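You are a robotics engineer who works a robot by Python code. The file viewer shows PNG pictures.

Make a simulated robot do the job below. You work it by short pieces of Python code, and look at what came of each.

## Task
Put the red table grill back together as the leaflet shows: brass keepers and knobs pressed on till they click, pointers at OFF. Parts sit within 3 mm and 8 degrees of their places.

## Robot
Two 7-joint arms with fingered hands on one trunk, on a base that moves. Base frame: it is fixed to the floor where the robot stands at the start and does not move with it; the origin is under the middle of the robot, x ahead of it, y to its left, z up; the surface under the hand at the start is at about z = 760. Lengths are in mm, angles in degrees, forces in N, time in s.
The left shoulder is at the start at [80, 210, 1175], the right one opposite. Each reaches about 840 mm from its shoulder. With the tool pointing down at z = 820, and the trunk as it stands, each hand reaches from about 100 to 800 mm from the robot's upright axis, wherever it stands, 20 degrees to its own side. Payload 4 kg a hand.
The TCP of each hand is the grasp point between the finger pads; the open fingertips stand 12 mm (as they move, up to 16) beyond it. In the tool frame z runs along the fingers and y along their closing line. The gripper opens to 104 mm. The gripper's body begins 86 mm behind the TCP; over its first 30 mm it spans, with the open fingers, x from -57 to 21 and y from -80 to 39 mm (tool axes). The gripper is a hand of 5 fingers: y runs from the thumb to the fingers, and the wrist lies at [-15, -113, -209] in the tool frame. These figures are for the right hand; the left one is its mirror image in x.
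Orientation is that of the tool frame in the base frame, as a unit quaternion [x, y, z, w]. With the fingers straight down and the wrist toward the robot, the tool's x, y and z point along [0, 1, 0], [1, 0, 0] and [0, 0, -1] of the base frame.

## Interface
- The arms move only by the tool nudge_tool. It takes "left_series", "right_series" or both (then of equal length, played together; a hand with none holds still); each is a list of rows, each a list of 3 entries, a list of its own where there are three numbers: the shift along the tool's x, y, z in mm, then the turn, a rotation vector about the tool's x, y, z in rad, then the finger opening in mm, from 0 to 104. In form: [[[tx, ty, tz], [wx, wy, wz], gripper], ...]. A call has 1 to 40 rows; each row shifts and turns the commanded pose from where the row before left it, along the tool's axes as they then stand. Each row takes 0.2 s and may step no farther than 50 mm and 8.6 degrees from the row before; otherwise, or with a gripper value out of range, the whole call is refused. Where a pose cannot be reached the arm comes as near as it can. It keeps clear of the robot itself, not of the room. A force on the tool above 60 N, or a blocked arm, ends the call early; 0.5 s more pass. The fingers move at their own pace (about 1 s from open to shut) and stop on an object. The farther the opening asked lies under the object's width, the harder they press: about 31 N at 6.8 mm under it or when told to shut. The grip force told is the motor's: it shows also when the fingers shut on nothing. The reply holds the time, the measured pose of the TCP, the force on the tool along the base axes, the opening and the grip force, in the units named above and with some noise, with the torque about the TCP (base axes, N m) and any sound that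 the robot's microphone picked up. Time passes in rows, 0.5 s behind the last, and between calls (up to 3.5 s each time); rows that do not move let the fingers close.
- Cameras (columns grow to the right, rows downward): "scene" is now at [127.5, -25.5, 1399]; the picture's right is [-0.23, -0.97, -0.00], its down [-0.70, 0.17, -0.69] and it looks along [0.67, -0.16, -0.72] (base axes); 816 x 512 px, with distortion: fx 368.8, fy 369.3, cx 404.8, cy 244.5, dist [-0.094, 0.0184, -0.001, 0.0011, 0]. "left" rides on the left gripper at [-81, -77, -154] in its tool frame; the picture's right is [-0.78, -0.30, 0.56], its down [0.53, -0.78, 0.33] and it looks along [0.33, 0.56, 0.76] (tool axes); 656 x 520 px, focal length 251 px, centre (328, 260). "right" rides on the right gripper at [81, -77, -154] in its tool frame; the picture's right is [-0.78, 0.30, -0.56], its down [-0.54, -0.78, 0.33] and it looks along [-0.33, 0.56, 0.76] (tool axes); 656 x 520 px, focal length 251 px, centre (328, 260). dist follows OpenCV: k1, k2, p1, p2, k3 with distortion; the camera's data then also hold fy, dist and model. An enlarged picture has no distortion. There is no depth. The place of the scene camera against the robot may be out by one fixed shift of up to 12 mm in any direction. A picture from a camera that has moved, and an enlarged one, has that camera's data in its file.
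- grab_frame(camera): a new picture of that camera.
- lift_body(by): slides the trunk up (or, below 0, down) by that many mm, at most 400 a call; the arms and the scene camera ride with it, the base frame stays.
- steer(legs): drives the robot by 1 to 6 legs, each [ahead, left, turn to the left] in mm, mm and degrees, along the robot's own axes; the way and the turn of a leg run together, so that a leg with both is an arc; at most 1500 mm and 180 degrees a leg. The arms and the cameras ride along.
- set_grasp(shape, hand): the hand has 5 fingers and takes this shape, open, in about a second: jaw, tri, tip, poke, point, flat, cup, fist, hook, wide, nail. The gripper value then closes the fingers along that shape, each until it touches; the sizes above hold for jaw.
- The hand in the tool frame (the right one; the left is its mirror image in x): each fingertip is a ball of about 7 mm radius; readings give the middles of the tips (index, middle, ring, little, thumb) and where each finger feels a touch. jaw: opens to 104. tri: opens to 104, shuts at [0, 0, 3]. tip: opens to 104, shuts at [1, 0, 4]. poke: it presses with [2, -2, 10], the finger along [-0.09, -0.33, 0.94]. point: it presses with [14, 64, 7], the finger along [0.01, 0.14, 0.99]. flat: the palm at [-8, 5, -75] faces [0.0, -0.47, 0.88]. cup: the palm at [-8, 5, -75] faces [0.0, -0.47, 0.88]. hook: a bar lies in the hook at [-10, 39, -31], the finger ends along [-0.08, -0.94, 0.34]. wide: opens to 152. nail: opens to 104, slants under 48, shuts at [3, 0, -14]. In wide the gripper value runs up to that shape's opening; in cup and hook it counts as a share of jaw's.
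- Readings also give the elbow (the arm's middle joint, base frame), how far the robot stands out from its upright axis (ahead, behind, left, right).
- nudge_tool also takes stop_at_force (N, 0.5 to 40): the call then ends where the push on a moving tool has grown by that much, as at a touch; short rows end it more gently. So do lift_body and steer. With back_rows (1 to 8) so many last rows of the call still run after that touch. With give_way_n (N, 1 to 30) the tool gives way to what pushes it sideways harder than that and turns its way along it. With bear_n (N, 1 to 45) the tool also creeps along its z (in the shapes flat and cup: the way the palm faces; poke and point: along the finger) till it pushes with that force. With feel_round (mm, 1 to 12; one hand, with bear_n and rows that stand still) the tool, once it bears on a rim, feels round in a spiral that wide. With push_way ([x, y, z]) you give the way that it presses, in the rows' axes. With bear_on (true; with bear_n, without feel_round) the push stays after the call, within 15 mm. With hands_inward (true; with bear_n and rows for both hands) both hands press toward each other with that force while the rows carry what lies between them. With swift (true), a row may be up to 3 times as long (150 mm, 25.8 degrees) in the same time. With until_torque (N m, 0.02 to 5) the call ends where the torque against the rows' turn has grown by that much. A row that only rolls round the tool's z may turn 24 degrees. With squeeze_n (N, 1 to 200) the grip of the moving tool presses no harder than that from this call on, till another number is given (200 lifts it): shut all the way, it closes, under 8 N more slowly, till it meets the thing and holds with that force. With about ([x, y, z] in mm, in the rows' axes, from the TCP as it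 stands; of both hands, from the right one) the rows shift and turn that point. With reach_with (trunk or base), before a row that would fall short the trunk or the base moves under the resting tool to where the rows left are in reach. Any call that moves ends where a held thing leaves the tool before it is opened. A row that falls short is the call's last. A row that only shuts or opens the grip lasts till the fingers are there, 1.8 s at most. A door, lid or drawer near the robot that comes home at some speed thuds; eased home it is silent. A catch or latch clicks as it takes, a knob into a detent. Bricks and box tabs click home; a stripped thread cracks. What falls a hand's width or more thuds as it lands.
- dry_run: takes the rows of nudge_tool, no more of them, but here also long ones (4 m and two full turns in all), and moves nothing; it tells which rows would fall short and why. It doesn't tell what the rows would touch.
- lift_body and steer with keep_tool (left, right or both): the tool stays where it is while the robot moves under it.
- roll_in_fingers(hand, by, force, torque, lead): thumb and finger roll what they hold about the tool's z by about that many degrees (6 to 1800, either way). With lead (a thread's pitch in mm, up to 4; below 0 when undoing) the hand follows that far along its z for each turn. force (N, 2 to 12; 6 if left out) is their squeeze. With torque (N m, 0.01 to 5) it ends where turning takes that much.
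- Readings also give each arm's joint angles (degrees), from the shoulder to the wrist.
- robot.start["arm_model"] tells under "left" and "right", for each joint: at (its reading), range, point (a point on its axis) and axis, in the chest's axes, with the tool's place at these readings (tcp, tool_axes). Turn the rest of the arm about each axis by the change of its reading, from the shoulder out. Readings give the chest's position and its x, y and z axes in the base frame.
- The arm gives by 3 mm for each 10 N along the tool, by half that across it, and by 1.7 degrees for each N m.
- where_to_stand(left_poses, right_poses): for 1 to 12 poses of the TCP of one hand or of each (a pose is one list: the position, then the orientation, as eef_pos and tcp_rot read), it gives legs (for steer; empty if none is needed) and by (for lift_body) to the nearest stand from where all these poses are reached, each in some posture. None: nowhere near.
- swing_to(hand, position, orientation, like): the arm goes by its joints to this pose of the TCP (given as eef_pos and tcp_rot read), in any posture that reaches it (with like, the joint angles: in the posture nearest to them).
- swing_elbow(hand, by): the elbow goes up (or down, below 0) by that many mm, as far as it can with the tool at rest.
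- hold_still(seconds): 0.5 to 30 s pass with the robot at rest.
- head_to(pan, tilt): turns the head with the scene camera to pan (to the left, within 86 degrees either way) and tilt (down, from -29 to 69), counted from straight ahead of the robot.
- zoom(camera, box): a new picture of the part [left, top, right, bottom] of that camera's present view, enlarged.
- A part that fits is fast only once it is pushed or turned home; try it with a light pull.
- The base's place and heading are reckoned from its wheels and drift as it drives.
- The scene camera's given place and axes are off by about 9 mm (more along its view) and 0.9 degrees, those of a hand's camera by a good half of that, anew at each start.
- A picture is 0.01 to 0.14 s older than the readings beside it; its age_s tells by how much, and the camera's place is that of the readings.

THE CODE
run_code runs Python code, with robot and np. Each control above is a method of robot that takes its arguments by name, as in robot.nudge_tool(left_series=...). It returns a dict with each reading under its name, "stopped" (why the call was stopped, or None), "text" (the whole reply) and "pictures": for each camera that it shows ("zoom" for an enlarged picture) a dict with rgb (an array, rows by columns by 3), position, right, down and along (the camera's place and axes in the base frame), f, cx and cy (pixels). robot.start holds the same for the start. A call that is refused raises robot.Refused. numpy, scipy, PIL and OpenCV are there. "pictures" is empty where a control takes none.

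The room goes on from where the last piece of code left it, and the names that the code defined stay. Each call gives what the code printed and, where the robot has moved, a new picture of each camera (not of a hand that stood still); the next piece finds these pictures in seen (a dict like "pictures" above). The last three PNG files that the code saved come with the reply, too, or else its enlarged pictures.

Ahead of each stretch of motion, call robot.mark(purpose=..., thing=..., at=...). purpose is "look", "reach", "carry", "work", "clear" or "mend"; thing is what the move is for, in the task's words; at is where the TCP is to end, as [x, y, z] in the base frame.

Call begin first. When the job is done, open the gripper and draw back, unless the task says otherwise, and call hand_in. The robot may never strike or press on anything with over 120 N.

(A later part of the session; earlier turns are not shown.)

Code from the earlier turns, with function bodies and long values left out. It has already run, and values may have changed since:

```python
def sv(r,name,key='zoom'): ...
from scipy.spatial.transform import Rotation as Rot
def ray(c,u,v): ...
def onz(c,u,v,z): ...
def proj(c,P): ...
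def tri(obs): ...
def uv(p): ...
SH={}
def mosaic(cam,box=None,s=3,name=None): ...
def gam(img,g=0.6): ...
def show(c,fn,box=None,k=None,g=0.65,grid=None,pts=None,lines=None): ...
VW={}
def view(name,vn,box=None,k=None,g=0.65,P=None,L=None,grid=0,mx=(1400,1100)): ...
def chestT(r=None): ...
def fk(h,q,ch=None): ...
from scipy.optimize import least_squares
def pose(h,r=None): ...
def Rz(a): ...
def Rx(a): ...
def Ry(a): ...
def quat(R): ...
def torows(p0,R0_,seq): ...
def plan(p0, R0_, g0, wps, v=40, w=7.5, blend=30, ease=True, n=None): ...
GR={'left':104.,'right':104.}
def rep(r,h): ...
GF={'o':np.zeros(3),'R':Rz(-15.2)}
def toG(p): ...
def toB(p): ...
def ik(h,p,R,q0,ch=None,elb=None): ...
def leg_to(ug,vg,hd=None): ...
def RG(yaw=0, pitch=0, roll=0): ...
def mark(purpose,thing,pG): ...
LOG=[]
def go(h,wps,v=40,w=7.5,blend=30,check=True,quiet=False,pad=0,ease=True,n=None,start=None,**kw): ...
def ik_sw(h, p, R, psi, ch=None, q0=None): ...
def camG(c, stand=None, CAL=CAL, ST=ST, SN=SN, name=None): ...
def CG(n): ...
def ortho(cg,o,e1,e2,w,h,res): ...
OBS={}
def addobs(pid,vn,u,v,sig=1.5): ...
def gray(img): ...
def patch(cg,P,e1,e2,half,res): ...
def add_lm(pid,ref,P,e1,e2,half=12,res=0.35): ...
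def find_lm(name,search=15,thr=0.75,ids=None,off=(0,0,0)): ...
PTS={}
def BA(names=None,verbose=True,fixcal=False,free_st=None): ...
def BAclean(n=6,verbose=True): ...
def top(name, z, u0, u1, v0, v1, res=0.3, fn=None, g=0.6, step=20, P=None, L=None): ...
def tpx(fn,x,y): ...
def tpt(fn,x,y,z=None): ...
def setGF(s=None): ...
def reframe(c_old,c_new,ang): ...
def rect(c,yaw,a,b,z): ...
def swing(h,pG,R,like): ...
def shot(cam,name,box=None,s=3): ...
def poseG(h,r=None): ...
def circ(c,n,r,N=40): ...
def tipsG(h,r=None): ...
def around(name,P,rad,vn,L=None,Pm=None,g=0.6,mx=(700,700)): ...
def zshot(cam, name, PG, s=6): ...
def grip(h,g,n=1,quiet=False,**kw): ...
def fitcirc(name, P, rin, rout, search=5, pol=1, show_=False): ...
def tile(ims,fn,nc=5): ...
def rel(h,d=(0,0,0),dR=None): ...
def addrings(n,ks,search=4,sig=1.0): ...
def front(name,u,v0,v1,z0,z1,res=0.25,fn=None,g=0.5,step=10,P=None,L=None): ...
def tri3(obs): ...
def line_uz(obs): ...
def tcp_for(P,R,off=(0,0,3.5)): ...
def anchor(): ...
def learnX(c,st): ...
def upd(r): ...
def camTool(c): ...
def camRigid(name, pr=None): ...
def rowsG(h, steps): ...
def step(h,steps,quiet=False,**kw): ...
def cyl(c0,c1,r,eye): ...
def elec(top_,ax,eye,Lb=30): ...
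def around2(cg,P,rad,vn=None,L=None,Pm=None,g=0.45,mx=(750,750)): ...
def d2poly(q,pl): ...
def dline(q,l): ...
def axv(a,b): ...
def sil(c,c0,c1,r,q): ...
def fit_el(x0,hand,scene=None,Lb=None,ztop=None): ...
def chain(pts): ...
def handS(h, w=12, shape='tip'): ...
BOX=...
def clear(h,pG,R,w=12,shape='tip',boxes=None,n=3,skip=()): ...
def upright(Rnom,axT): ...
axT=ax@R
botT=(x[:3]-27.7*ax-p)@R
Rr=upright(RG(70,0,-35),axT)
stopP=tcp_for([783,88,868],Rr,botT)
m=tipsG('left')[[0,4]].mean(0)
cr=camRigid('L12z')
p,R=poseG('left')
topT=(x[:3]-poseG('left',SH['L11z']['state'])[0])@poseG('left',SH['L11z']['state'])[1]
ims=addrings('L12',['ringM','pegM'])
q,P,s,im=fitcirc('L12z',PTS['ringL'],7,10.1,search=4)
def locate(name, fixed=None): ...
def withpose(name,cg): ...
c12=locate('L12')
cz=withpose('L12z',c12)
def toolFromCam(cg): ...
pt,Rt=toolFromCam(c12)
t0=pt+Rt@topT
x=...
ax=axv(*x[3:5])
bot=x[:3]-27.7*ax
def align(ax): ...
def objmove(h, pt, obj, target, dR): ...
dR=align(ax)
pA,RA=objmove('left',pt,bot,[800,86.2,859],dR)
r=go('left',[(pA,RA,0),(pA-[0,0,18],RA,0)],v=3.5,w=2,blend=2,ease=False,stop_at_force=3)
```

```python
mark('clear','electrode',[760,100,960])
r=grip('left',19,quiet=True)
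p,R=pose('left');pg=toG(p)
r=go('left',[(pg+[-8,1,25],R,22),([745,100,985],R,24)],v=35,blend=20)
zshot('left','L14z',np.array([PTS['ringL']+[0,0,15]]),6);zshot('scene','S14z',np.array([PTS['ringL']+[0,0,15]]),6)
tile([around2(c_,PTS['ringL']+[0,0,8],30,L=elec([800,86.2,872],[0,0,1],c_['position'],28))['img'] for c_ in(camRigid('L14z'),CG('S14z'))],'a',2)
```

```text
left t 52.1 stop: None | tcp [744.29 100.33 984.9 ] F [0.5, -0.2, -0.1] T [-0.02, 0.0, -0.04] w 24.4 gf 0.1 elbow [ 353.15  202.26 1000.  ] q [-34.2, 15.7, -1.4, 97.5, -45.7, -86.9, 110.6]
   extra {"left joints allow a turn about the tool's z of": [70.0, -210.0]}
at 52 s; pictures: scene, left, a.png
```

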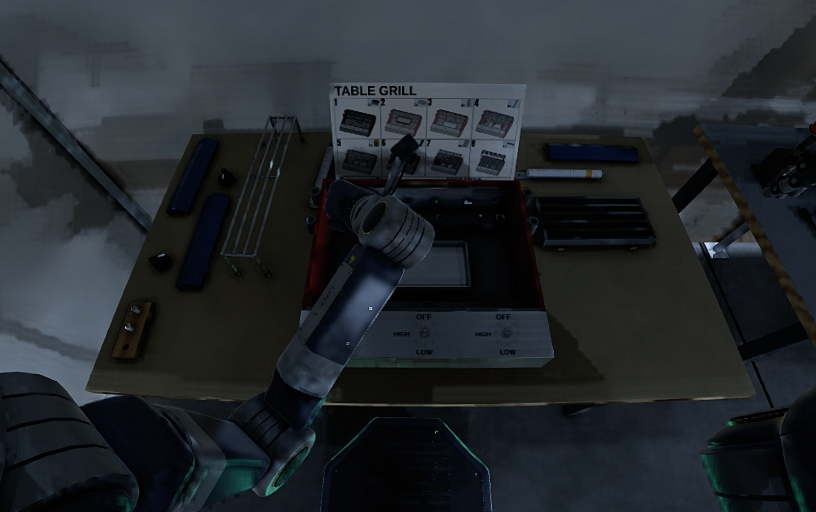

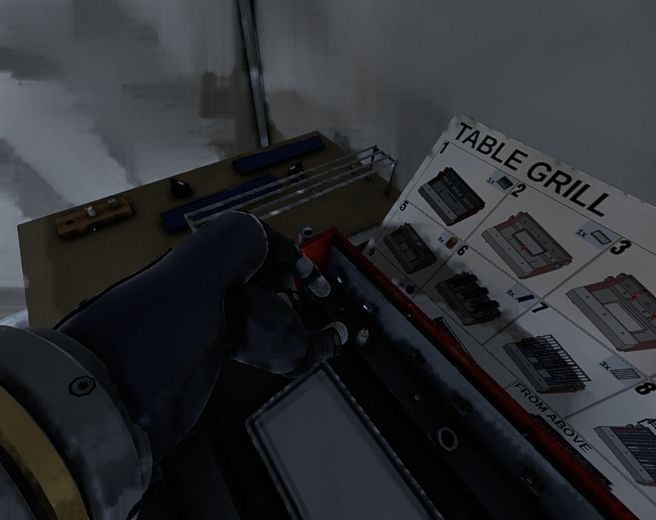

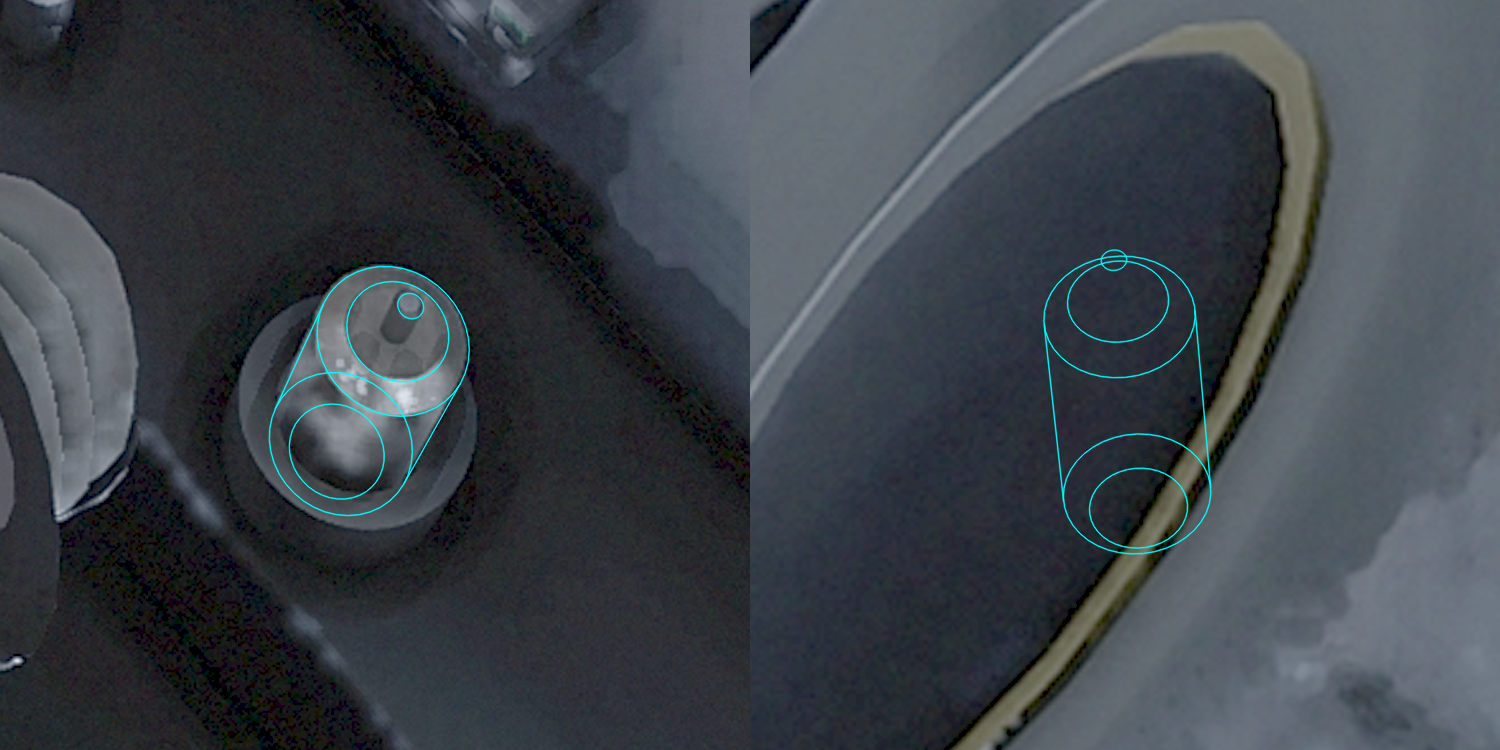

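```python
BAclean(verbose=True);anchor()
Re=RG(55,0,-38);pin=PTS['el1t']-[0,0,6.6];print(pin)
mark('reach','electrode',pin)
r=go('left',[([640,300,1005],RG(62,0,-37),24),([565,585,905],Re,24),(tcp_for(pin+[0,0,17],Re,(0,-1,3.5)),Re,24)],v=42,blend=55)
zshot('left','L15z',np.array([pin]),6);cr=camRigid('L15z');T=tipsG('left')
top(cr,PTS['el1t'][2],pin[0]-20,pin[0]+20,pin[1]-25,pin[1]+25,0.06,'t1',g=0.4,step=5,P=[PTS['el1t']],L=[circ(PTS['el1t'],[0,0,1],4)]);
```

```text
bad [('lf22', 'L12', 11.2), ('lf22', 'L2', 4.5)]
bad []
left [-0.46 -2.09 -2.65 -0.45  0.54 -0.01] +- [0.47 0.37 1.93 0.04 0.05 0.04]
right [-0.76  6.92  6.7   0.13  0.5   0.62] +- [1.19 0.83 1.67 0.07 0.07 0.06]
scene [-1.67  0.52  3.35 -0.15 -0.45 -0.76] +- [3.17 2.39 2.55 0.07 0.05 0.04]
sshift [-3.82  2.24  1.48] ST {0: array([ -10.14, -101.66,  -14.28]), 1: array([ -10.6 , -104.31,  -13.9 ])}
rms {'L0': 0.24, 'L1': 0.32, 'L12': 0.34, 'L1leaf': 0.14, 'L2': 0.29, 'L3': 0.37, 'L5': 0.27, 'L7': 0.25, 'L8': 0.21, 'L8w': 0.39, 'L8z': 0.16, 'R0': 0.25, 'R1': 0.34, 'S0': 0.26, 'S2': 0.15, 'S3': 0.14, 'S5': 0.2, 'S7': 0.13, 'S8h': 0.52}
bad []
[561.43 610.72 789.38]
left t 56.9 stop: None | tcp [561.74 612.95 810.8 ] F [0.0, 0.3, 0.2] T [0.03, 0.02, -0.01] w 24.8 gf 0.0 elbow [ 416.01  307.55 1027.3 ] q [39.1, 28.1, 67.1, 61.7, 26.7, -72.7, -43.3]
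   extra {"left joints allow a turn about the tool's z of": [50.0, -140.0]}
at 57 s; pictures: scene, left, t1.png
```

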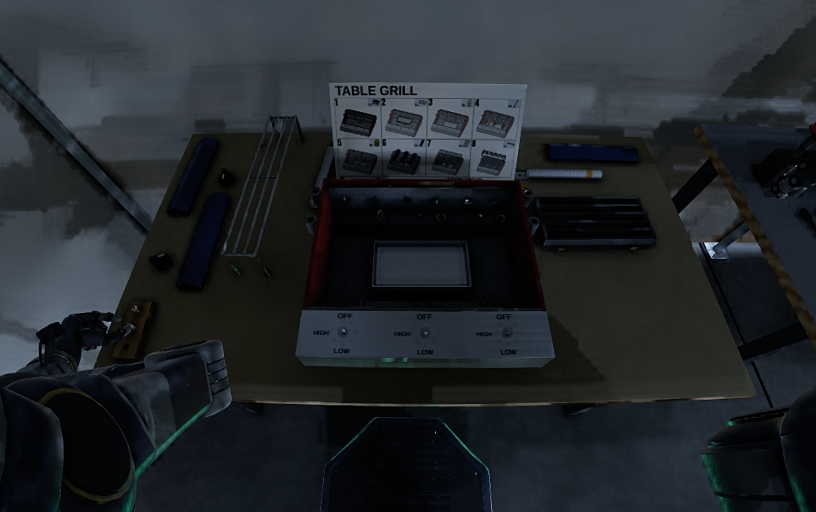

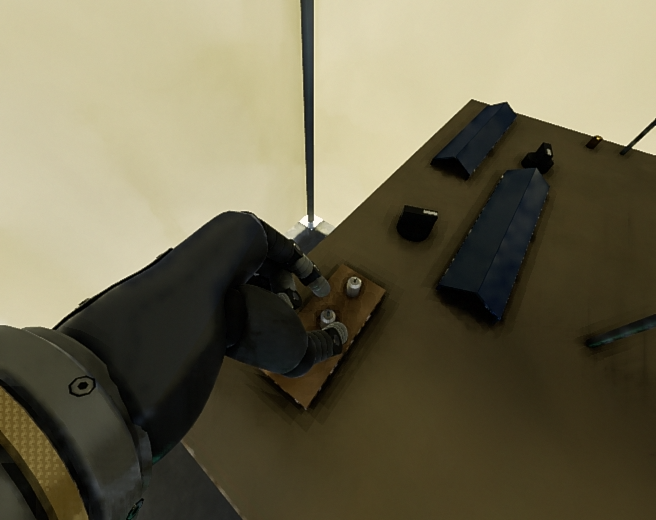

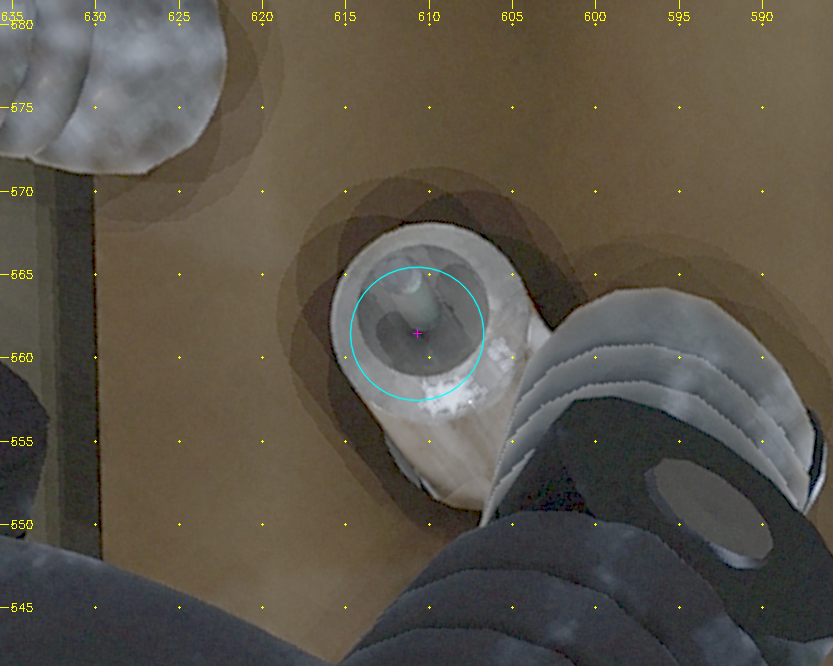

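```python
pin=np.array([562.9,610.4,790.2])
r=go('left',[(tcp_for(pin,Re,(0.2,-1,3.5)),Re,20)],v=7,ease=False,stop_at_force=5)
r=grip('left',0,squeeze_n=7)
mark('carry','electrode',[800,-44,865])
r=step('left',[([0,0,z],None,0) for z in (3,5,7,9,12)]);print(r['left_fingertips'],r['left_touch'])
m=tipsG('left')[[0,4]].mean(0)
zshot('left','L16z',m[None],6);zshot('scene','S16z',m[None]-[0,0,10],6)
cr=camRigid('L16z');cs=CG('S16z')
VW['e0']=around2(cr,m,20);VW['e1']=around2(cs,m-[0,0,8],28);tile([VW['e0']['img'],VW['e1']['img']],'a',2)
```

```text
left t 58.1 stop: None | tcp [561.79 613.16 794.1 ] F [0.8, 0.2, 0.0] T [0.0, -0.02, 0.0] w 23.0 gf 0.1 elbow [ 413.28  312.33 1028.4 ] q [41.0, 28.3, 66.9, 57.6, 27.0, -70.5, -46.0]
   extra {"left joints allow a turn about the tool's z of": [50.0, -130.0]}
left t 59.6 stop: None | tcp [561.64 612.92 793.7 ] F [-0.8, -0.1, -0.5] T [0.0, 0.04, 0.0] w 9.7 gf 6.8 elbow [ 413.28  312.33 1028.4 ] q [40.9, 28.2, 66.9, 57.6, 27.1, -70.4, -46.1]
   extra {'left_mean force': [-0.01, 0.07, 0.15], 'left_touch': [[-1.4, 5.7, 3.7], None, None, None, [0.2, -6.1, 2.9]], 'right_mean force': [0.01, -0.06, 0.01], "left joints allow a turn about the tool's z of": [50.0, -130.0]}
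   tips [[-1.1, 9.9, 4.5], [9.5, -3.8, -51.7], [25.0, -6.7, -60.5], [36.1, -6.7, -66.6], [0.0, -11.9, 3.0]]
left t 61.1 stop: None | tcp [561.08 611.86 831.1 ] F [-0.2, -0.4, 0.4] T [0.0, 0.01, -0.01] w 9.5 gf 8.0 elbow [ 423.65  304.19 1028.4 ] q [37.2, 28.5, 68.2, 65.7, 25.6, -75.4, -41.0]
   extra {'left_touch': [[-0.5, 4.7, 4.0], None, None, None, [0.0, -5.5, 2.8]], "left joints allow a turn about the tool's z of": [60.0, -140.0]}
[[-1.1, 9.9, 4.5], [8.3, -1.1, -57.3], [24.6, -4.0, -65.7], [36.8, -4.8, -69.4], [-1.1, -12.7, 3.1]] [[-0.5, 4.7, 4.0], None, None, None, [0.0, -5.5, 2.8]]
at 61 s; pictures: scene, left, a.png
```

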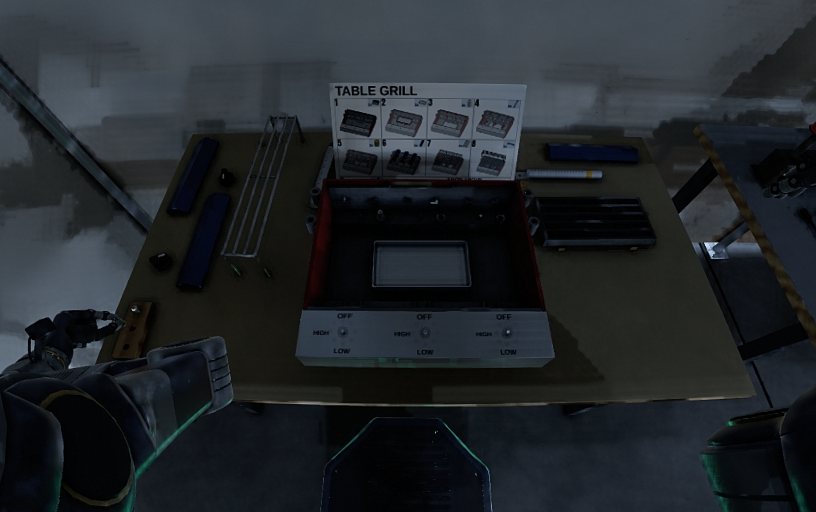

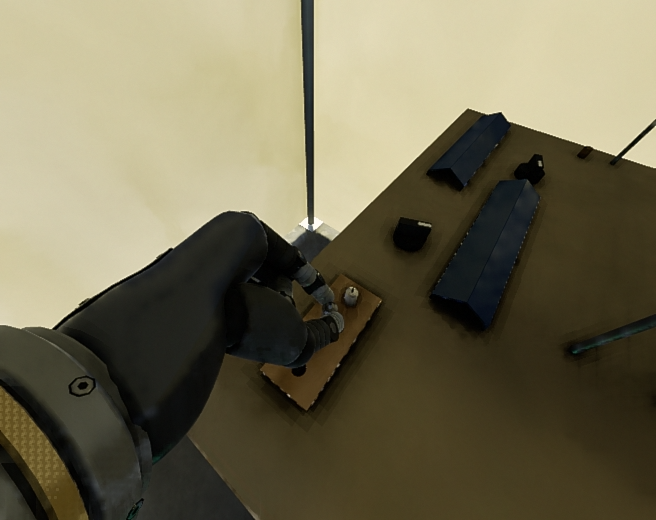

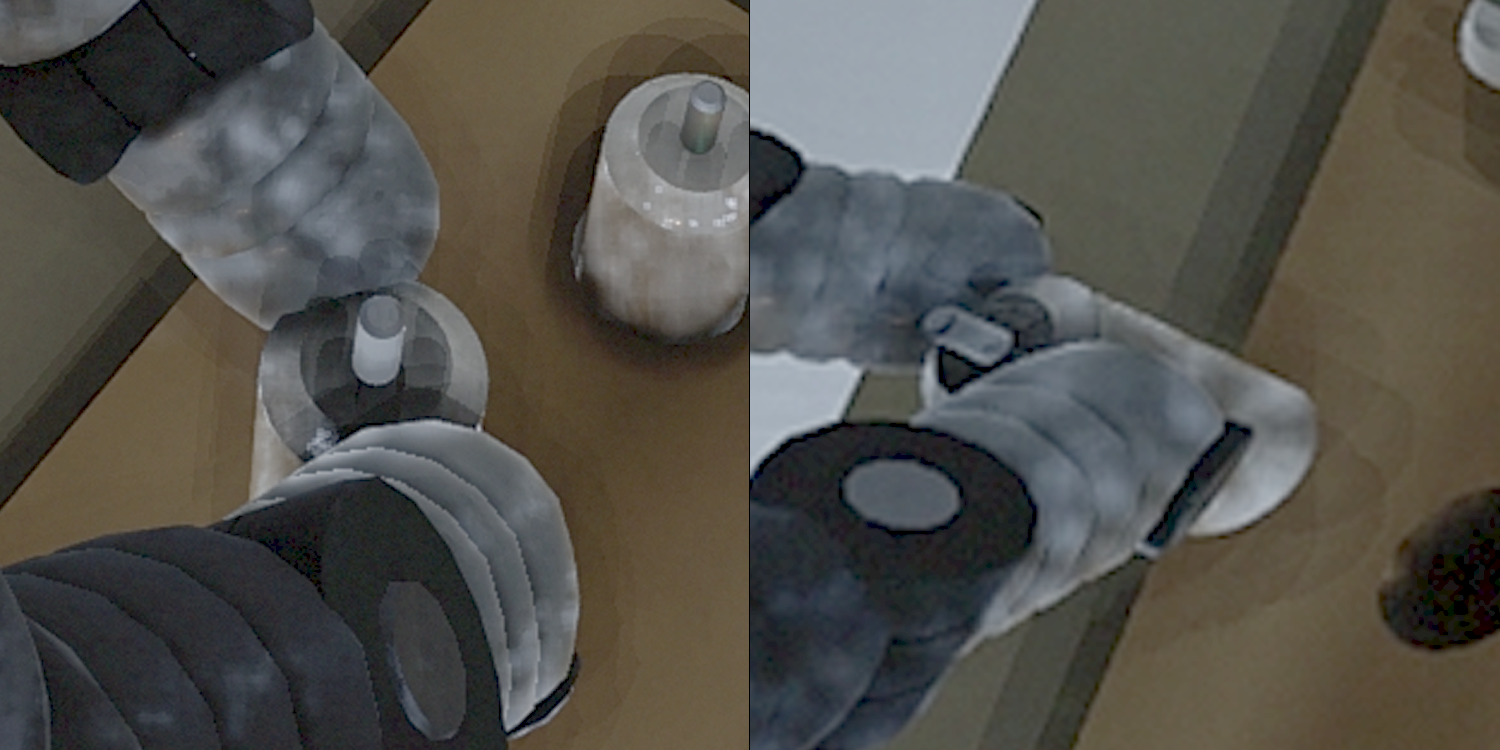

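```python
x=fit_el(m+[0,0,6],(VW['e0'],dict(pin=(382,314),top=(377,361),sil=[(257,400),(250,490)])),(VW['e1'],dict(pin=(190,322),top=(242,345),sil=[(370,305),(530,380)],bot=[(567,440),(535,505),(470,533)])),Lb=27.8)
ax=axv(*x[3:5]);p,R=poseG('left');axT=ax@R;topT=(x[:3]-p)@R;botT=topT-27.8*axT
Rr=upright(RG(68,0,-38),axT)
print(clear('left',tcp_for([800,-43.6,844],Rr,botT),Rr,18))
r=go('left',[([570,560,930],RG(57,0,-38),0),([640,280,1012],Rr,0),([745,-25,1000],Rr,0),(tcp_for([781,-42,868],Rr,botT),Rr,0)],v=42,blend=55)
print(r['left_touch'])
def ring_stop(n,ring,extra):
    m=tipsG('left')[[0,4]].mean(0)
    zshot('left',n+'z',np.array([m,PTS[ring]]),6);shot('left',n,[380,60,656,400],3)
    print(find_lm(n,search=6))
    if extra: addrings(n,extra)
    q,P,s,im=fitcirc(n+'z',PTS[ring],7,9.8,search=4);addobs(ring,n,*proj(SH[n],[onz(SH[n+'z'],*q,854)])[0],sig=0.8)
    cg=locate(n);cz=withpose(n+'z',cg);pt,Rt=toolFromCam(cg)
    around2(cz,m+[6,0,0],19,'e0',g=0.42,mx=(1100,1100),L=[circ(PTS[ring],[0,0,1],9.8)]+elec(pt+Rt@topT,Rt@axT,cz['position'],27.8));return pt,Rt
pt,Rt=ring_stop('L17','ringM',['pegR'])
```

```text
fit [561.02 607.76 835.18  -0.64  -1.04  27.78  -0.76  -0.08  -0.35] res 1.26
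[(3.8, 'ring0', [0.0, -16.0, 3.0]), (6.9, 'brk0_-1', [-1.0, 20.0, -4.0]), (13.3, 'back', [-0.0, 16.0, 4.0])]
left t 64.8 stop: stopped in row 17 (left hand): the held thing left the tool; the commanded pose is now the measured one | tcp [ 684.22  145.18 1009.6 ] F [-0.2, 0.6, 0.0] T [0.06, 0.0, -0.01] w 0.3 gf 0.0 elbow [310.2  237.81 993.1 ] q [-26.2, 4.9, -7.9, 115.8, -42.7, -91.3, 103.6]
   extra {"left joints allow a turn about the tool's z of": [130.0, -40.0], 'heard': 'thud', 'stopped in row 17 (left hand)': 'the held thing left the tool; the commanded pose is now the measured one'}
Traceback (most recent call last):
  File "code48", line 7, in <module>
    print(r['left_touch'])
          ~^^^^^^^^^^^^^^
KeyError: 'left_touch'
at 65 s; pictures: scene, left
```

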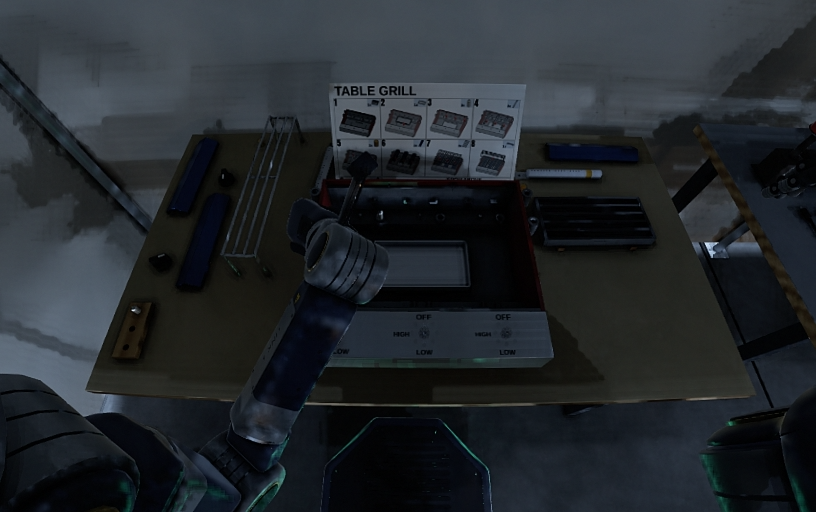

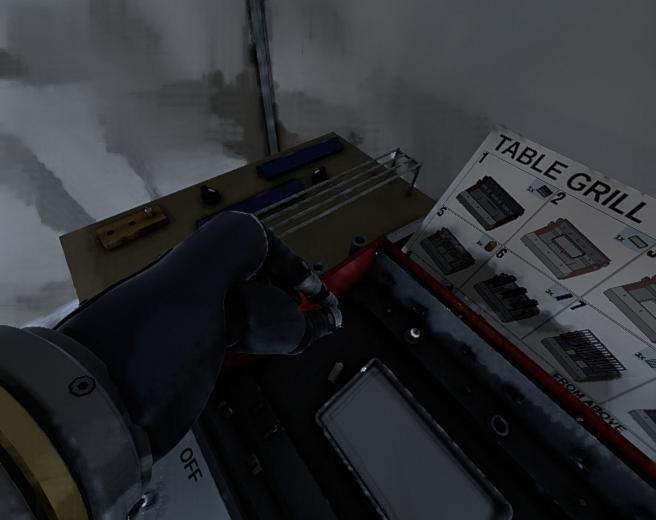

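```python
print(LOG[-1])
shot('left','L17',[200,100,656,520],3);print(find_lm('L17',search=6));addrings('L17',['ringM'])
c17=locate('L17')
P0=onz(c17,*proj(SH['L17'],[onz({**seen['left']},336,371,818)])[0],818);print(P0)
zshot('left','L17z',P0[None],6);cz=withpose('L17z',c17)
top(cz,818,P0[0]-50,P0[0]+50,P0[1]-60,P0[1]+60,0.11,'t1',g=0.4,step=10);view(c17,'l17',g=0.42);
```

```text
clock: 64.8
left_eef_pos: [687.8, -127.7, 1009.6]
left_tcp_rot: [0.289, 0.899, -0.11, 0.31]
left_contact_force: [-0.2, 0.6, 0.0]
left_wrist_torque: [0.06, 0.0, -0.01]
left_grip_width: 0.3
left_gripper_force: 0.0
left_shape: tip
left_fingertips: [[-0.9, 5.9, 4.8], [8.9, -3.6, -47.4], [25.0, -7.0, -55.7], [35.8, -7.8, -62.2], [0.8, -7.8, 3.5]]
left_joint angles: [-26.2, 4.9, -7.9, 115.8, -42.7, -91.3, 103.6]
left_elbow: [347.1, 52.3, 993.1]
right_eef_pos: [424.6, -655.5, 1168.0]
right_tcp_rot: [0.79, 0.613, 0.0, -0.001]
right_contact_force: [0.9, 0.1, 0.0]
right_wrist_torque: [-0.03, 0.01, -0.04]
right_grip_width: 103.6
right_gripper_force: 0.0
right_shape: jaw
right_fingertips: [[6.3, 57.3, 3.4], [-11.0, 59.1, 4.7], [-29.0, 58.6, 0.3], [-43.7, 58.1, -18.8], [-0.8, -58.6, 2.6]]
right_joint angles: [83.7, 54.9, -27.5, 110.0, 64.4, -115.4, -9.7]
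right_elbow: [192.9, -584.2, 1108.5]
left joints allow a turn about the tool's z of: [130.0, -40.0]
trunk travel left (down, up): [-671.0, 169.0]
robot x, y, heading: [209.7, -130.0, -14.3]
stands out: [481.0, 270.0, 296.0, 519.0]
chest position: [208.6, -129.2, 1295.7]
chest axes: [[0.9683, -0.2499, -0.0005], [0.2499, 0.9683, 0.0], [0.0005, -0.0002, 1.0]]
head pan, tilt: [0.1, 58.0]
heard: thud
stopped in row 17 (left hand): the held thing left the tool; the commanded pose is now the measured one
29
L17 ringM [-0.9 -0.8  0. ] 56; 
locate L17 30 pts, shift [ 1.8  -2.66 -1.73  0.11 -0.11  0.15] med res 0.18 max 2.7
[698.84 121.78 818.  ]
at 65 s; pictures: t1.png, l17.png
```

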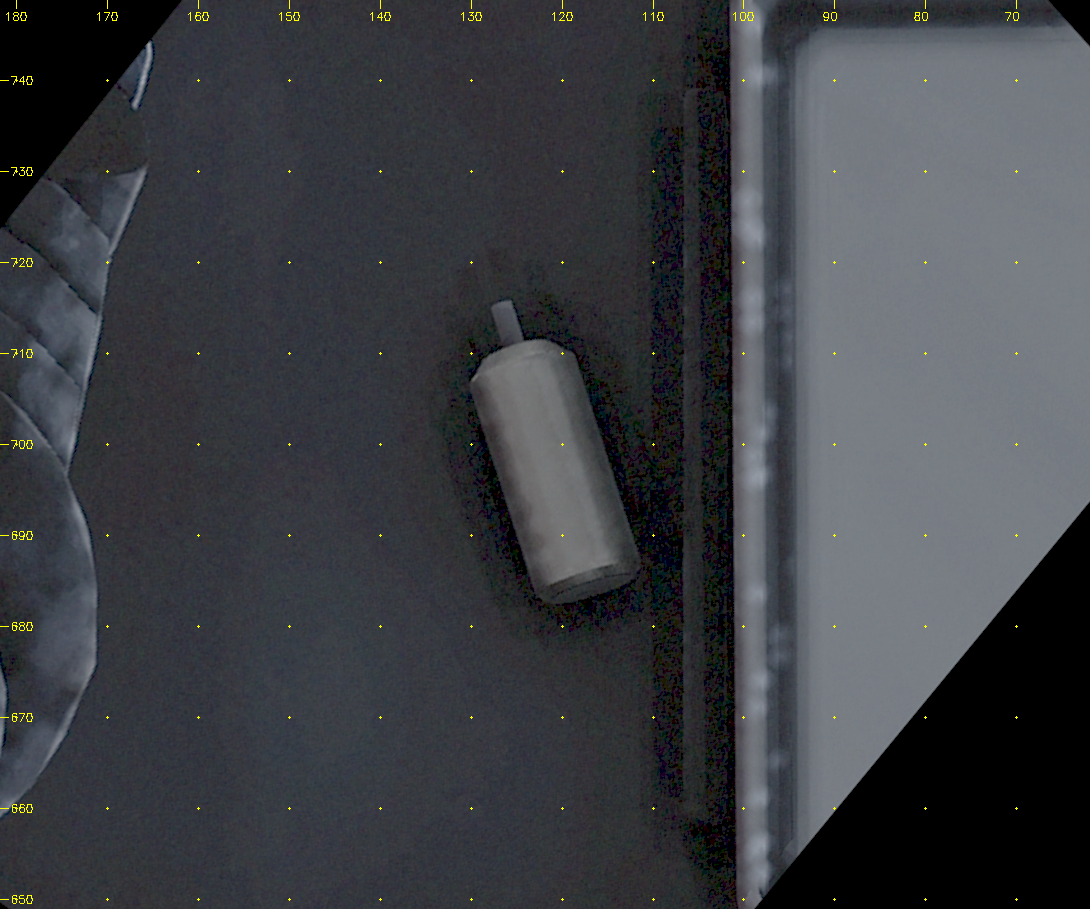

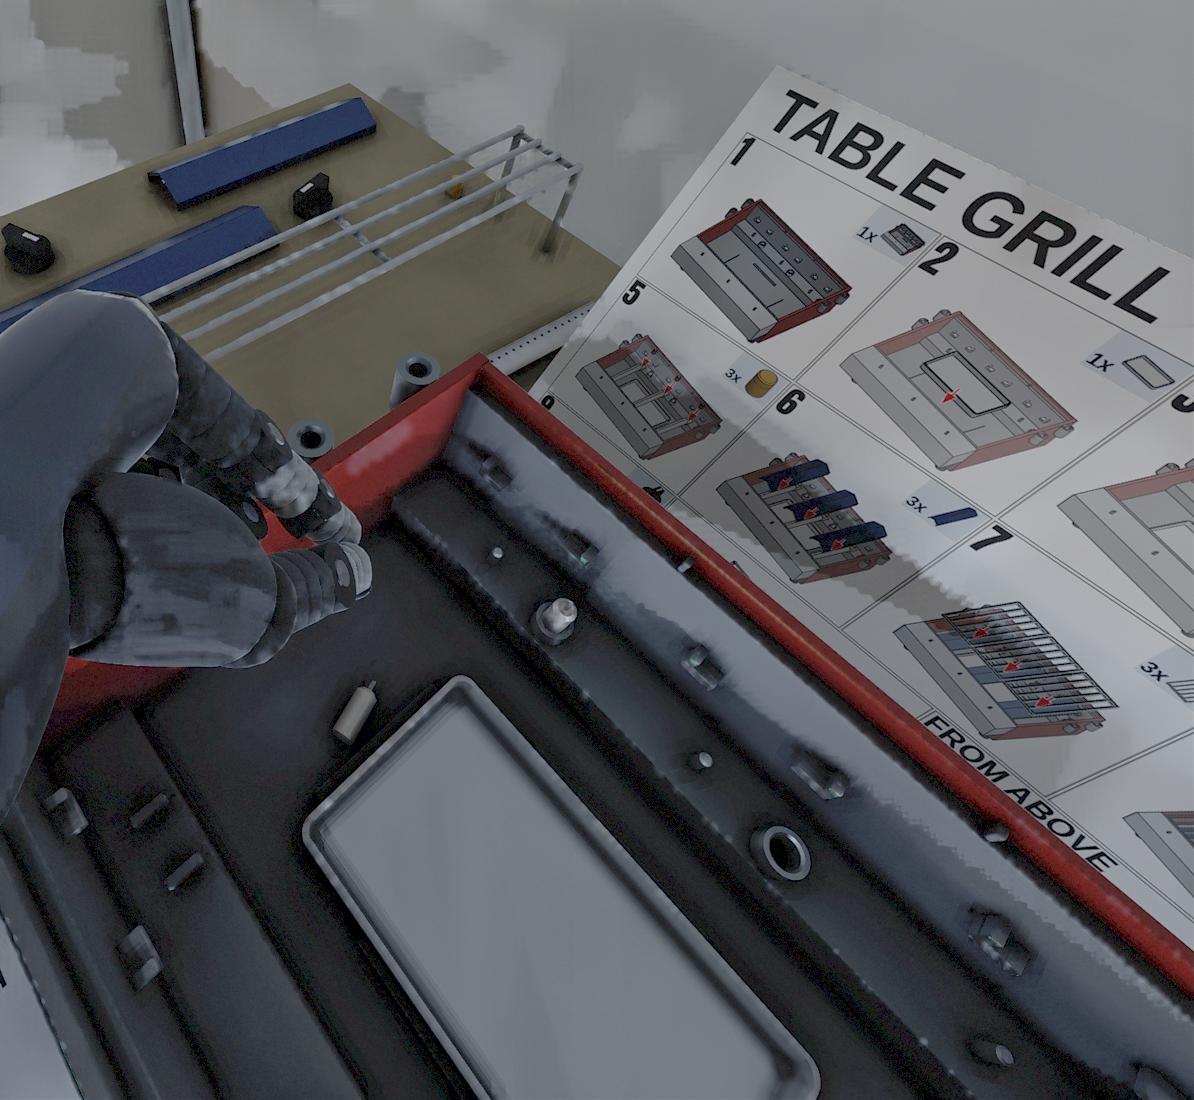

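```python
BOX['ribL']=([658,102,811],[739,106.3,821]);BOX['elL']=([794,80,844],[806,92,877])
zc=817
b0=tpt('t1',587,583,zc);t0=tpt('t1',511,352,zc);pe=tpt('t1',502,302,zc);print(b0,t0,pe)
a=(pe-b0)/np.linalg.norm(pe-b0);hd=np.degrees(np.arctan2(a[1],a[0]));print(hd,np.linalg.norm(pe-b0))
top(cz,zc,670,730,95,150,0.07,'t2',g=0.4,step=10,L=elec(pe-5.4*a,a,cz['position'],27.8))
mid=(b0+pe)/2;mid[2]=818.5
for yw in(hd,hd-5):
  for rl in(0,4,-4):
    R_=RG(yw,0,rl);print(yw,rl,clear('left',tcp_for(mid+[0,1,0],R_),R_,40,n=4))
TR={k:v for k,v in BOX.items() if k!='tray'};TR.update(trF=([643,-100,760],[646,100,837]),trB=([750,-100,760],[753,100,837]),trL=([643,97,760],[753,100,837]),trR=([643,-100,760],[753,-97,837]),trfloor=([643,-100,760],[753,100,813]))
R_=RG(-75,0,0);print('set down',clear('left',tcp_for([698,45,821],R_),R_,40,boxes=TR,n=4),[ (a_[0].round(),round(a_[1],1),toG(a_[2]).round()) for a_ in [ik_sw('left',tcp_for([698,45,821],R_)@GF['R'].T+GF['o'],R_,0)]])
for ln in(45,50):
    R_=RG(15,0,ln);pg=tcp_for([700,40,820.5],R_);print('regrip',ln,clear('left',pg,R_,20,boxes=TR,n=5))
    for psi in(0,40): a_=ik_sw('left',toB(pg),R_,psi);print('  ',psi,None if a_ is None else (a_[0].round(),round(a_[1],1),toG(a_[2]).round()))
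```

```text
[684.86 117.29 817.  ] [710.34 125.68 817.  ] [715.86 126.67 817.  ]
16.83009896785001 32.38139636405514
16.83009896785001 0 [(0.9, 'ribL', [0.0, -27.0, 3.0]), (3.5, 'tray', [0.0, -36.0, -19.0]), (9.8, 'wallL', [40.0, 24.0, -85.0]), (38.7, 'front', [15.0, -82.0, -169.0])]
16.83009896785001 4 [(0.6, 'ribL', [0.0, -30.0, -4.0]), (2.1, 'tray', [0.0, -36.0, -19.0]), (15.8, 'wallL', [40.0, 24.0, -85.0]), (41.1, 'ledge', [-4.0, 39.0, -37.0])]
16.83009896785001 -4 [(0.9, 'ribL', [0.0, -27.0, 3.0]), (4.0, 'wallL', [40.0, 24.0, -85.0]), (4.9, 'tray', [0.0, -36.0, -19.0]), (35.3, 'front', [15.0, -82.0, -169.0])]
11.83009896785001 0 [(3.1, 'ribL', [0.0, -27.0, 3.0]), (6.4, 'tray', [0.0, -36.0, -19.0]), (10.9, 'wallL', [40.0, 24.0, -85.0]), (38.3, 'front', [15.0, -82.0, -169.0])]
11.83009896785001 4 [(2.7, 'ribL', [0.0, -30.0, -4.0]), (4.9, 'tray', [0.0, -36.0, -19.0]), (17.1, 'wallL', [40.0, 24.0, -85.0]), (40.4, 'front', [15.0, -82.0, -169.0])]
11.83009896785001 -4 [(3.2, 'ribL', [0.0, -27.0, 3.0]), (5.0, 'wallL', [40.0, 24.0, -85.0]), (7.9, 'tray', [0.0, -36.0, -19.0]), (35.6, 'front', [15.0, -82.0, -169.0])]
set down [(0.5, 'trfloor', [0.0, -27.0, 3.0]), (9.0, 'trL', [0.0, -36.0, -19.0]), (20.4, 'ribL', [0.0, -33.0, -12.0]), (20.4, 'trB', [28.0, 26.0, -36.0])] [(array([-11.,  22.,  -0.,  69.,  34., -75., -67.]), np.float64(0.1), array([ 390.,  221., 1010.]))]
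regrip 45 [(-1.6, 'wallR', [-93.0, -97.0, -181.0]), (-0.2, 'trfloor', [-0.0, 17.0, 4.0]), (4.9, 'trB', [-4.0, 32.0, -35.0]), (19.2, 'trF', [0.0, -34.0, -38.0]), (27.0, 'front', [15.0, -113.0, -209.0])]
   0 (array([-47.,  46.,  -0.,  22., -52., -90.,  58.]), np.float64(0.1), array([ 436.,   88., 1075.]))
   40 (array([-38.,  49., -46.,  22., -13., -94.,  64.]), np.float64(0.0), array([ 478.,  114., 1090.]))
regrip 50 [(-6.4, 'wallR', [-93.0, -97.0, -181.0]), (-0.2, 'trfloor', [-0.0, 17.0, 4.0]), (3.0, 'trB', [-4.0, 32.0, -35.0]), (18.7, 'trF', [0.0, -37.0, -44.0]), (22.3, 'front', [15.0, -113.0, -209.0])]
   0 (array([-48.,  56.,  -1.,   2., -54., -88.,  63.]), np.float64(0.1), array([ 456.,   62., 1110.]))
   40 (array([-47.,  56., -41.,   2., -14., -89.,  64.]), np.float64(0.1), array([ 470.,   70., 1115.]))
at 65 s; pictures: t2.png
```

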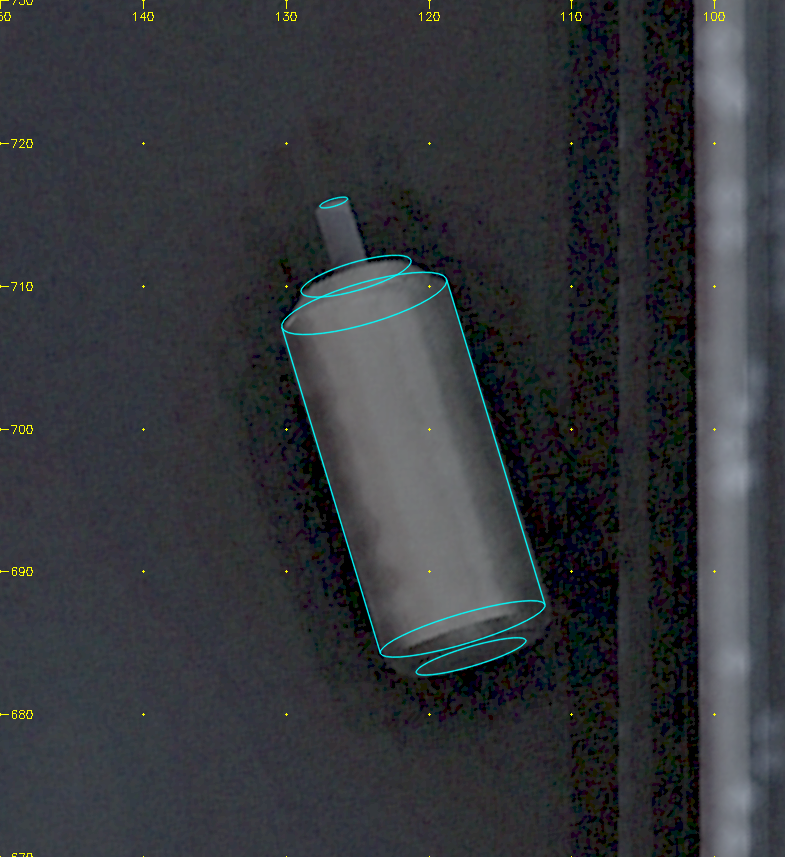

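```python
def pathclear(h,wps,shape='tip',boxes=None,v=40,blend=30,skip=(),start=None):
    p,R=start or pose(h);W=[(toB(a[0]),a[1],a[2]) for a in wps];seq=plan(p,R,GR[h],W,v/3,2.5,blend)
    res=[(clear(h,toG(pp),RR,max(g,8),shape,boxes,1,skip)[0],toG(pp).round().tolist()) for pp,RR,g in seq]
    return min(res)
Ra=RG(14.5,0,1.5)
wps=[(tcp_for(mid+[-3,-2,115],Ra),Ra,41),(tcp_for(mid+[0,1,22],Ra),Ra,41)]
print(pathclear('left',wps))
mark('mend','electrode',mid)
r=go('left',wps,v=30,blend=20,squeeze_n=4)
print(r['left_fingertips'])
zshot('left','L18z',mid[None],6);shot('left','L18',[220,0,560,260],3);print(find_lm('L18',search=6));addrings('L18',['ringM','pegM'])
c18=locate('L18');cz=withpose('L18z',c18);pt,Rt=toolFromCam(c18);print(pt,poseG('left')[0])
top(cz,zc,660,740,90,160,0.08,'t2',g=0.4,step=10,L=elec(pe-5.2*a,a,cz['position'],27.8));
```

```text
((8.6, 'tray', [0.0, -28.0, 3.0]), [700.0, 123.0, 844.0])
left t 68.4 stop: None | tcp [701.16 121.77 843.  ] F [0.4, 0.6, 0.6] T [-0.01, 0.02, -0.02] w 39.9 gf 0.0 elbow [323.53 233.49 993.  ] q [-18.4, 8.1, -7.1, 88.9, -24.8, -70.0, 43.1]
   extra {"left joints allow a turn about the tool's z of": [210.0, -140.0]}
[[0.2, 26.7, 4.3], [8.9, -3.1, -47.1], [25.0, -7.0, -55.7], [35.8, -7.8, -62.2], [0.3, -28.2, 3.0]]
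2
L18 ringM [ 0.2 -0.2  0. ] 65; L18 pegM [0.4 0.1 0. ] 66; 
locate L18 4 pts, shift [ 0.75  0.5  -1.24  0.02 -0.02  0.04] med res 0.35 max 1.2
[701.98 122.34 841.83] [701.16 121.77 843.  ]
at 68 s; pictures: scene, left, t2.png
```

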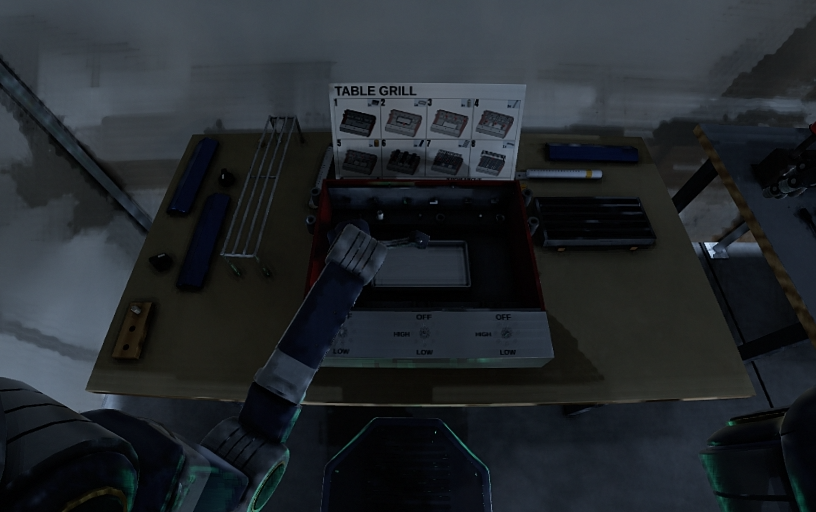

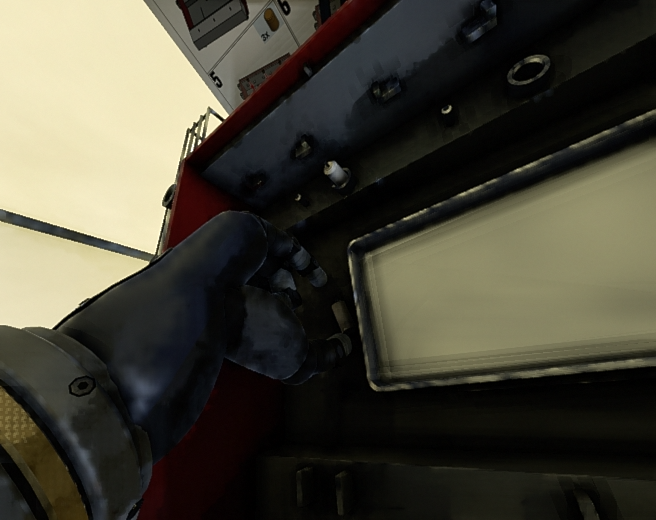

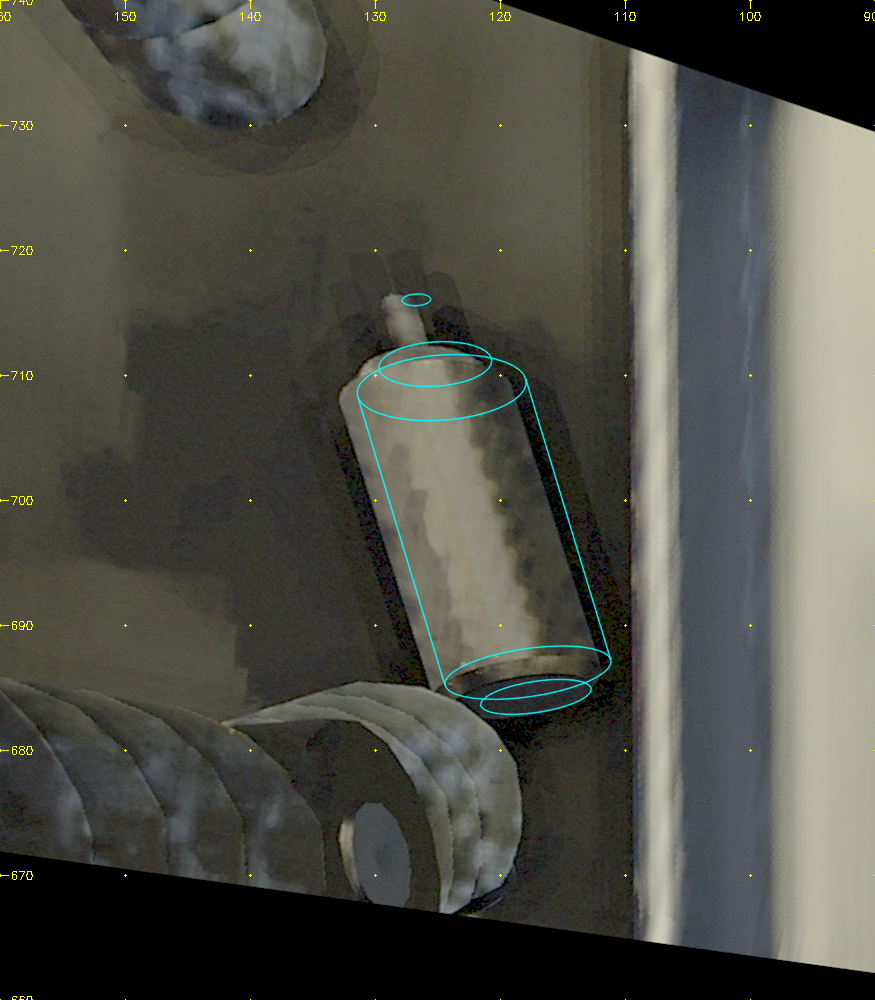

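```python
r=upd(robot.hold_still(seconds=0.5))
zshot('left','L18y',mid[None],6);cy=withpose('L18y',c18)
tile([top(c_,zc,675,725,105,145,0.07,None,g=0.4,step=5) for c_ in(cz,cy)],'a',2)
```

```text
at 69 s; pictures: scene, a.png
```

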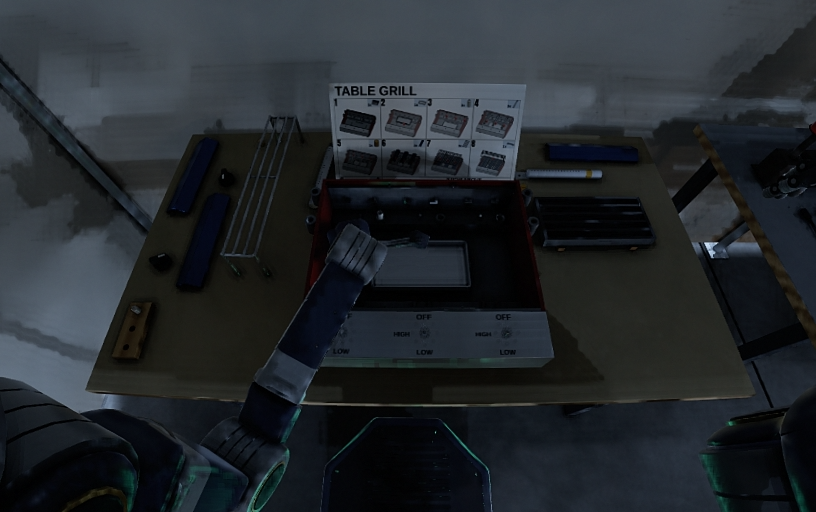

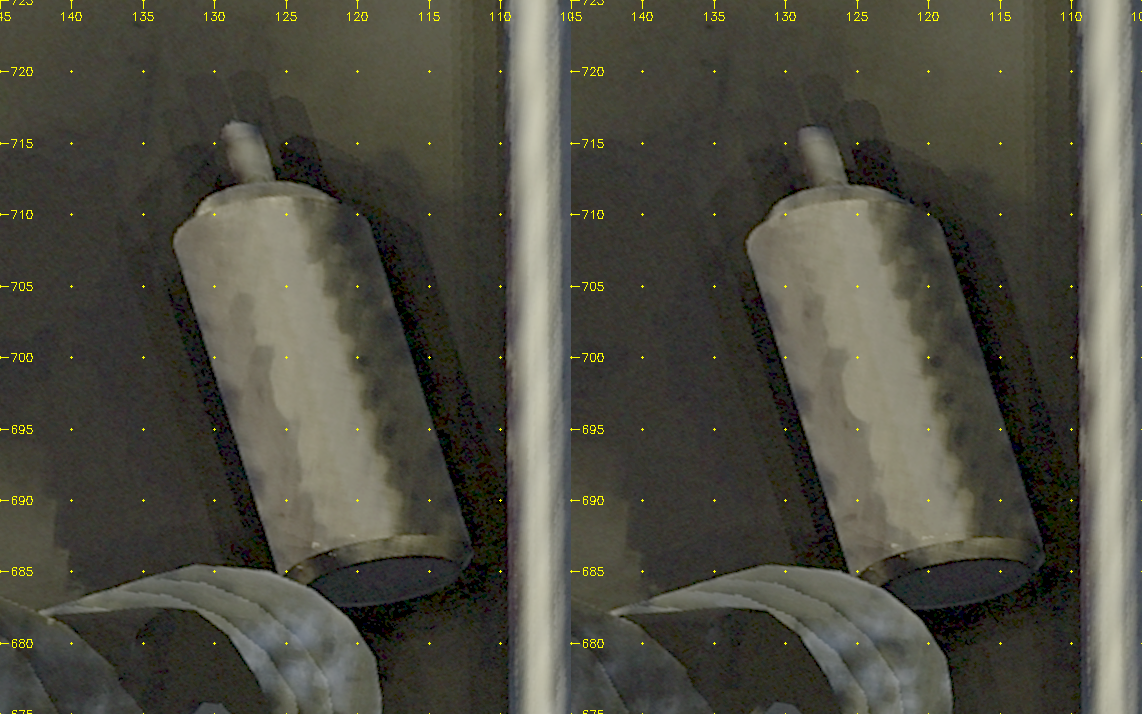

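```python
mid=np.array([700.3,123.2,817.0]);Ra=RG(16,0,1.0)
off=poseG('left')[0]-pt
r=go('left',[(tcp_for(mid,Ra,(-0.3,-0.7,3.7))+off,Ra,39)],v=3.5,ease=False,stop_at_force=2.5)
print(poseG('left')[0]-off)
zshot('left','L19z',mid[None],6)
r=grip('left',20,squeeze_n=4)
zshot('left','L20z',mid[None],6)
tile([view(n,None,g=0.42,k=1.1)['img'] for n in('L19z','L20z')],'a',2)
```

```text
left t 71.2 stop: stopped in row 7 (left hand): the force on the tool changed by as much as was asked; the commanded pose now lies on the row's line, as far along as the tool got | tcp [700.24 122.57 822.7 ] F [-0.6, -0.4, 0.5] T [-0.02, -0.01, -0.03] w 39.3 gf 0.0 elbow [318.99 233.09 995.1 ] q [-18.6, 7.2, -7.1, 85.9, -26.1, -66.8, 46.7]
   extra {'left_touch': [[-3.6, 29.2, 12.3], None, None, None, [-4.4, -29.8, 8.4]], "left joints allow a turn about the tool's z of": [210.0, -140.0], 'stopped in row 7 (left hand)': "the force on the tool changed by as much as was asked; the commanded pose now lies on the row's line, as far along as the tool got"}
[701.04 123.24 821.23]
left t 71.9 stop: None | tcp [700.61 122.35 823.2 ] F [0.5, -1.2, 3.2] T [-0.01, -0.06, 0.02] w 25.7 gf 3.9 elbow [318.99 233.09 995.1 ] q [-18.6, 7.2, -7.1, 86.0, -26.2, -66.7, 46.8]
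   extra {'left_mean force': [0.8, 0.18, 2.18], 'left_touch': [[-1.5, 21.6, 10.1], None, None, None, [1.3, -15.9, 2.5]], 'right_mean force': [-0.17, -0.22, -0.39], "left joints allow a turn about the tool's z of": [210.0, -140.0]}
   tips [[0.9, 22.0, 4.4], [9.5, -4.3, -46.9], [25.0, -7.0, -55.7], [35.8, -7.8, -62.2], [-0.3, -23.1, 2.7]]
at 72 s; pictures: scene, left, a.png
```

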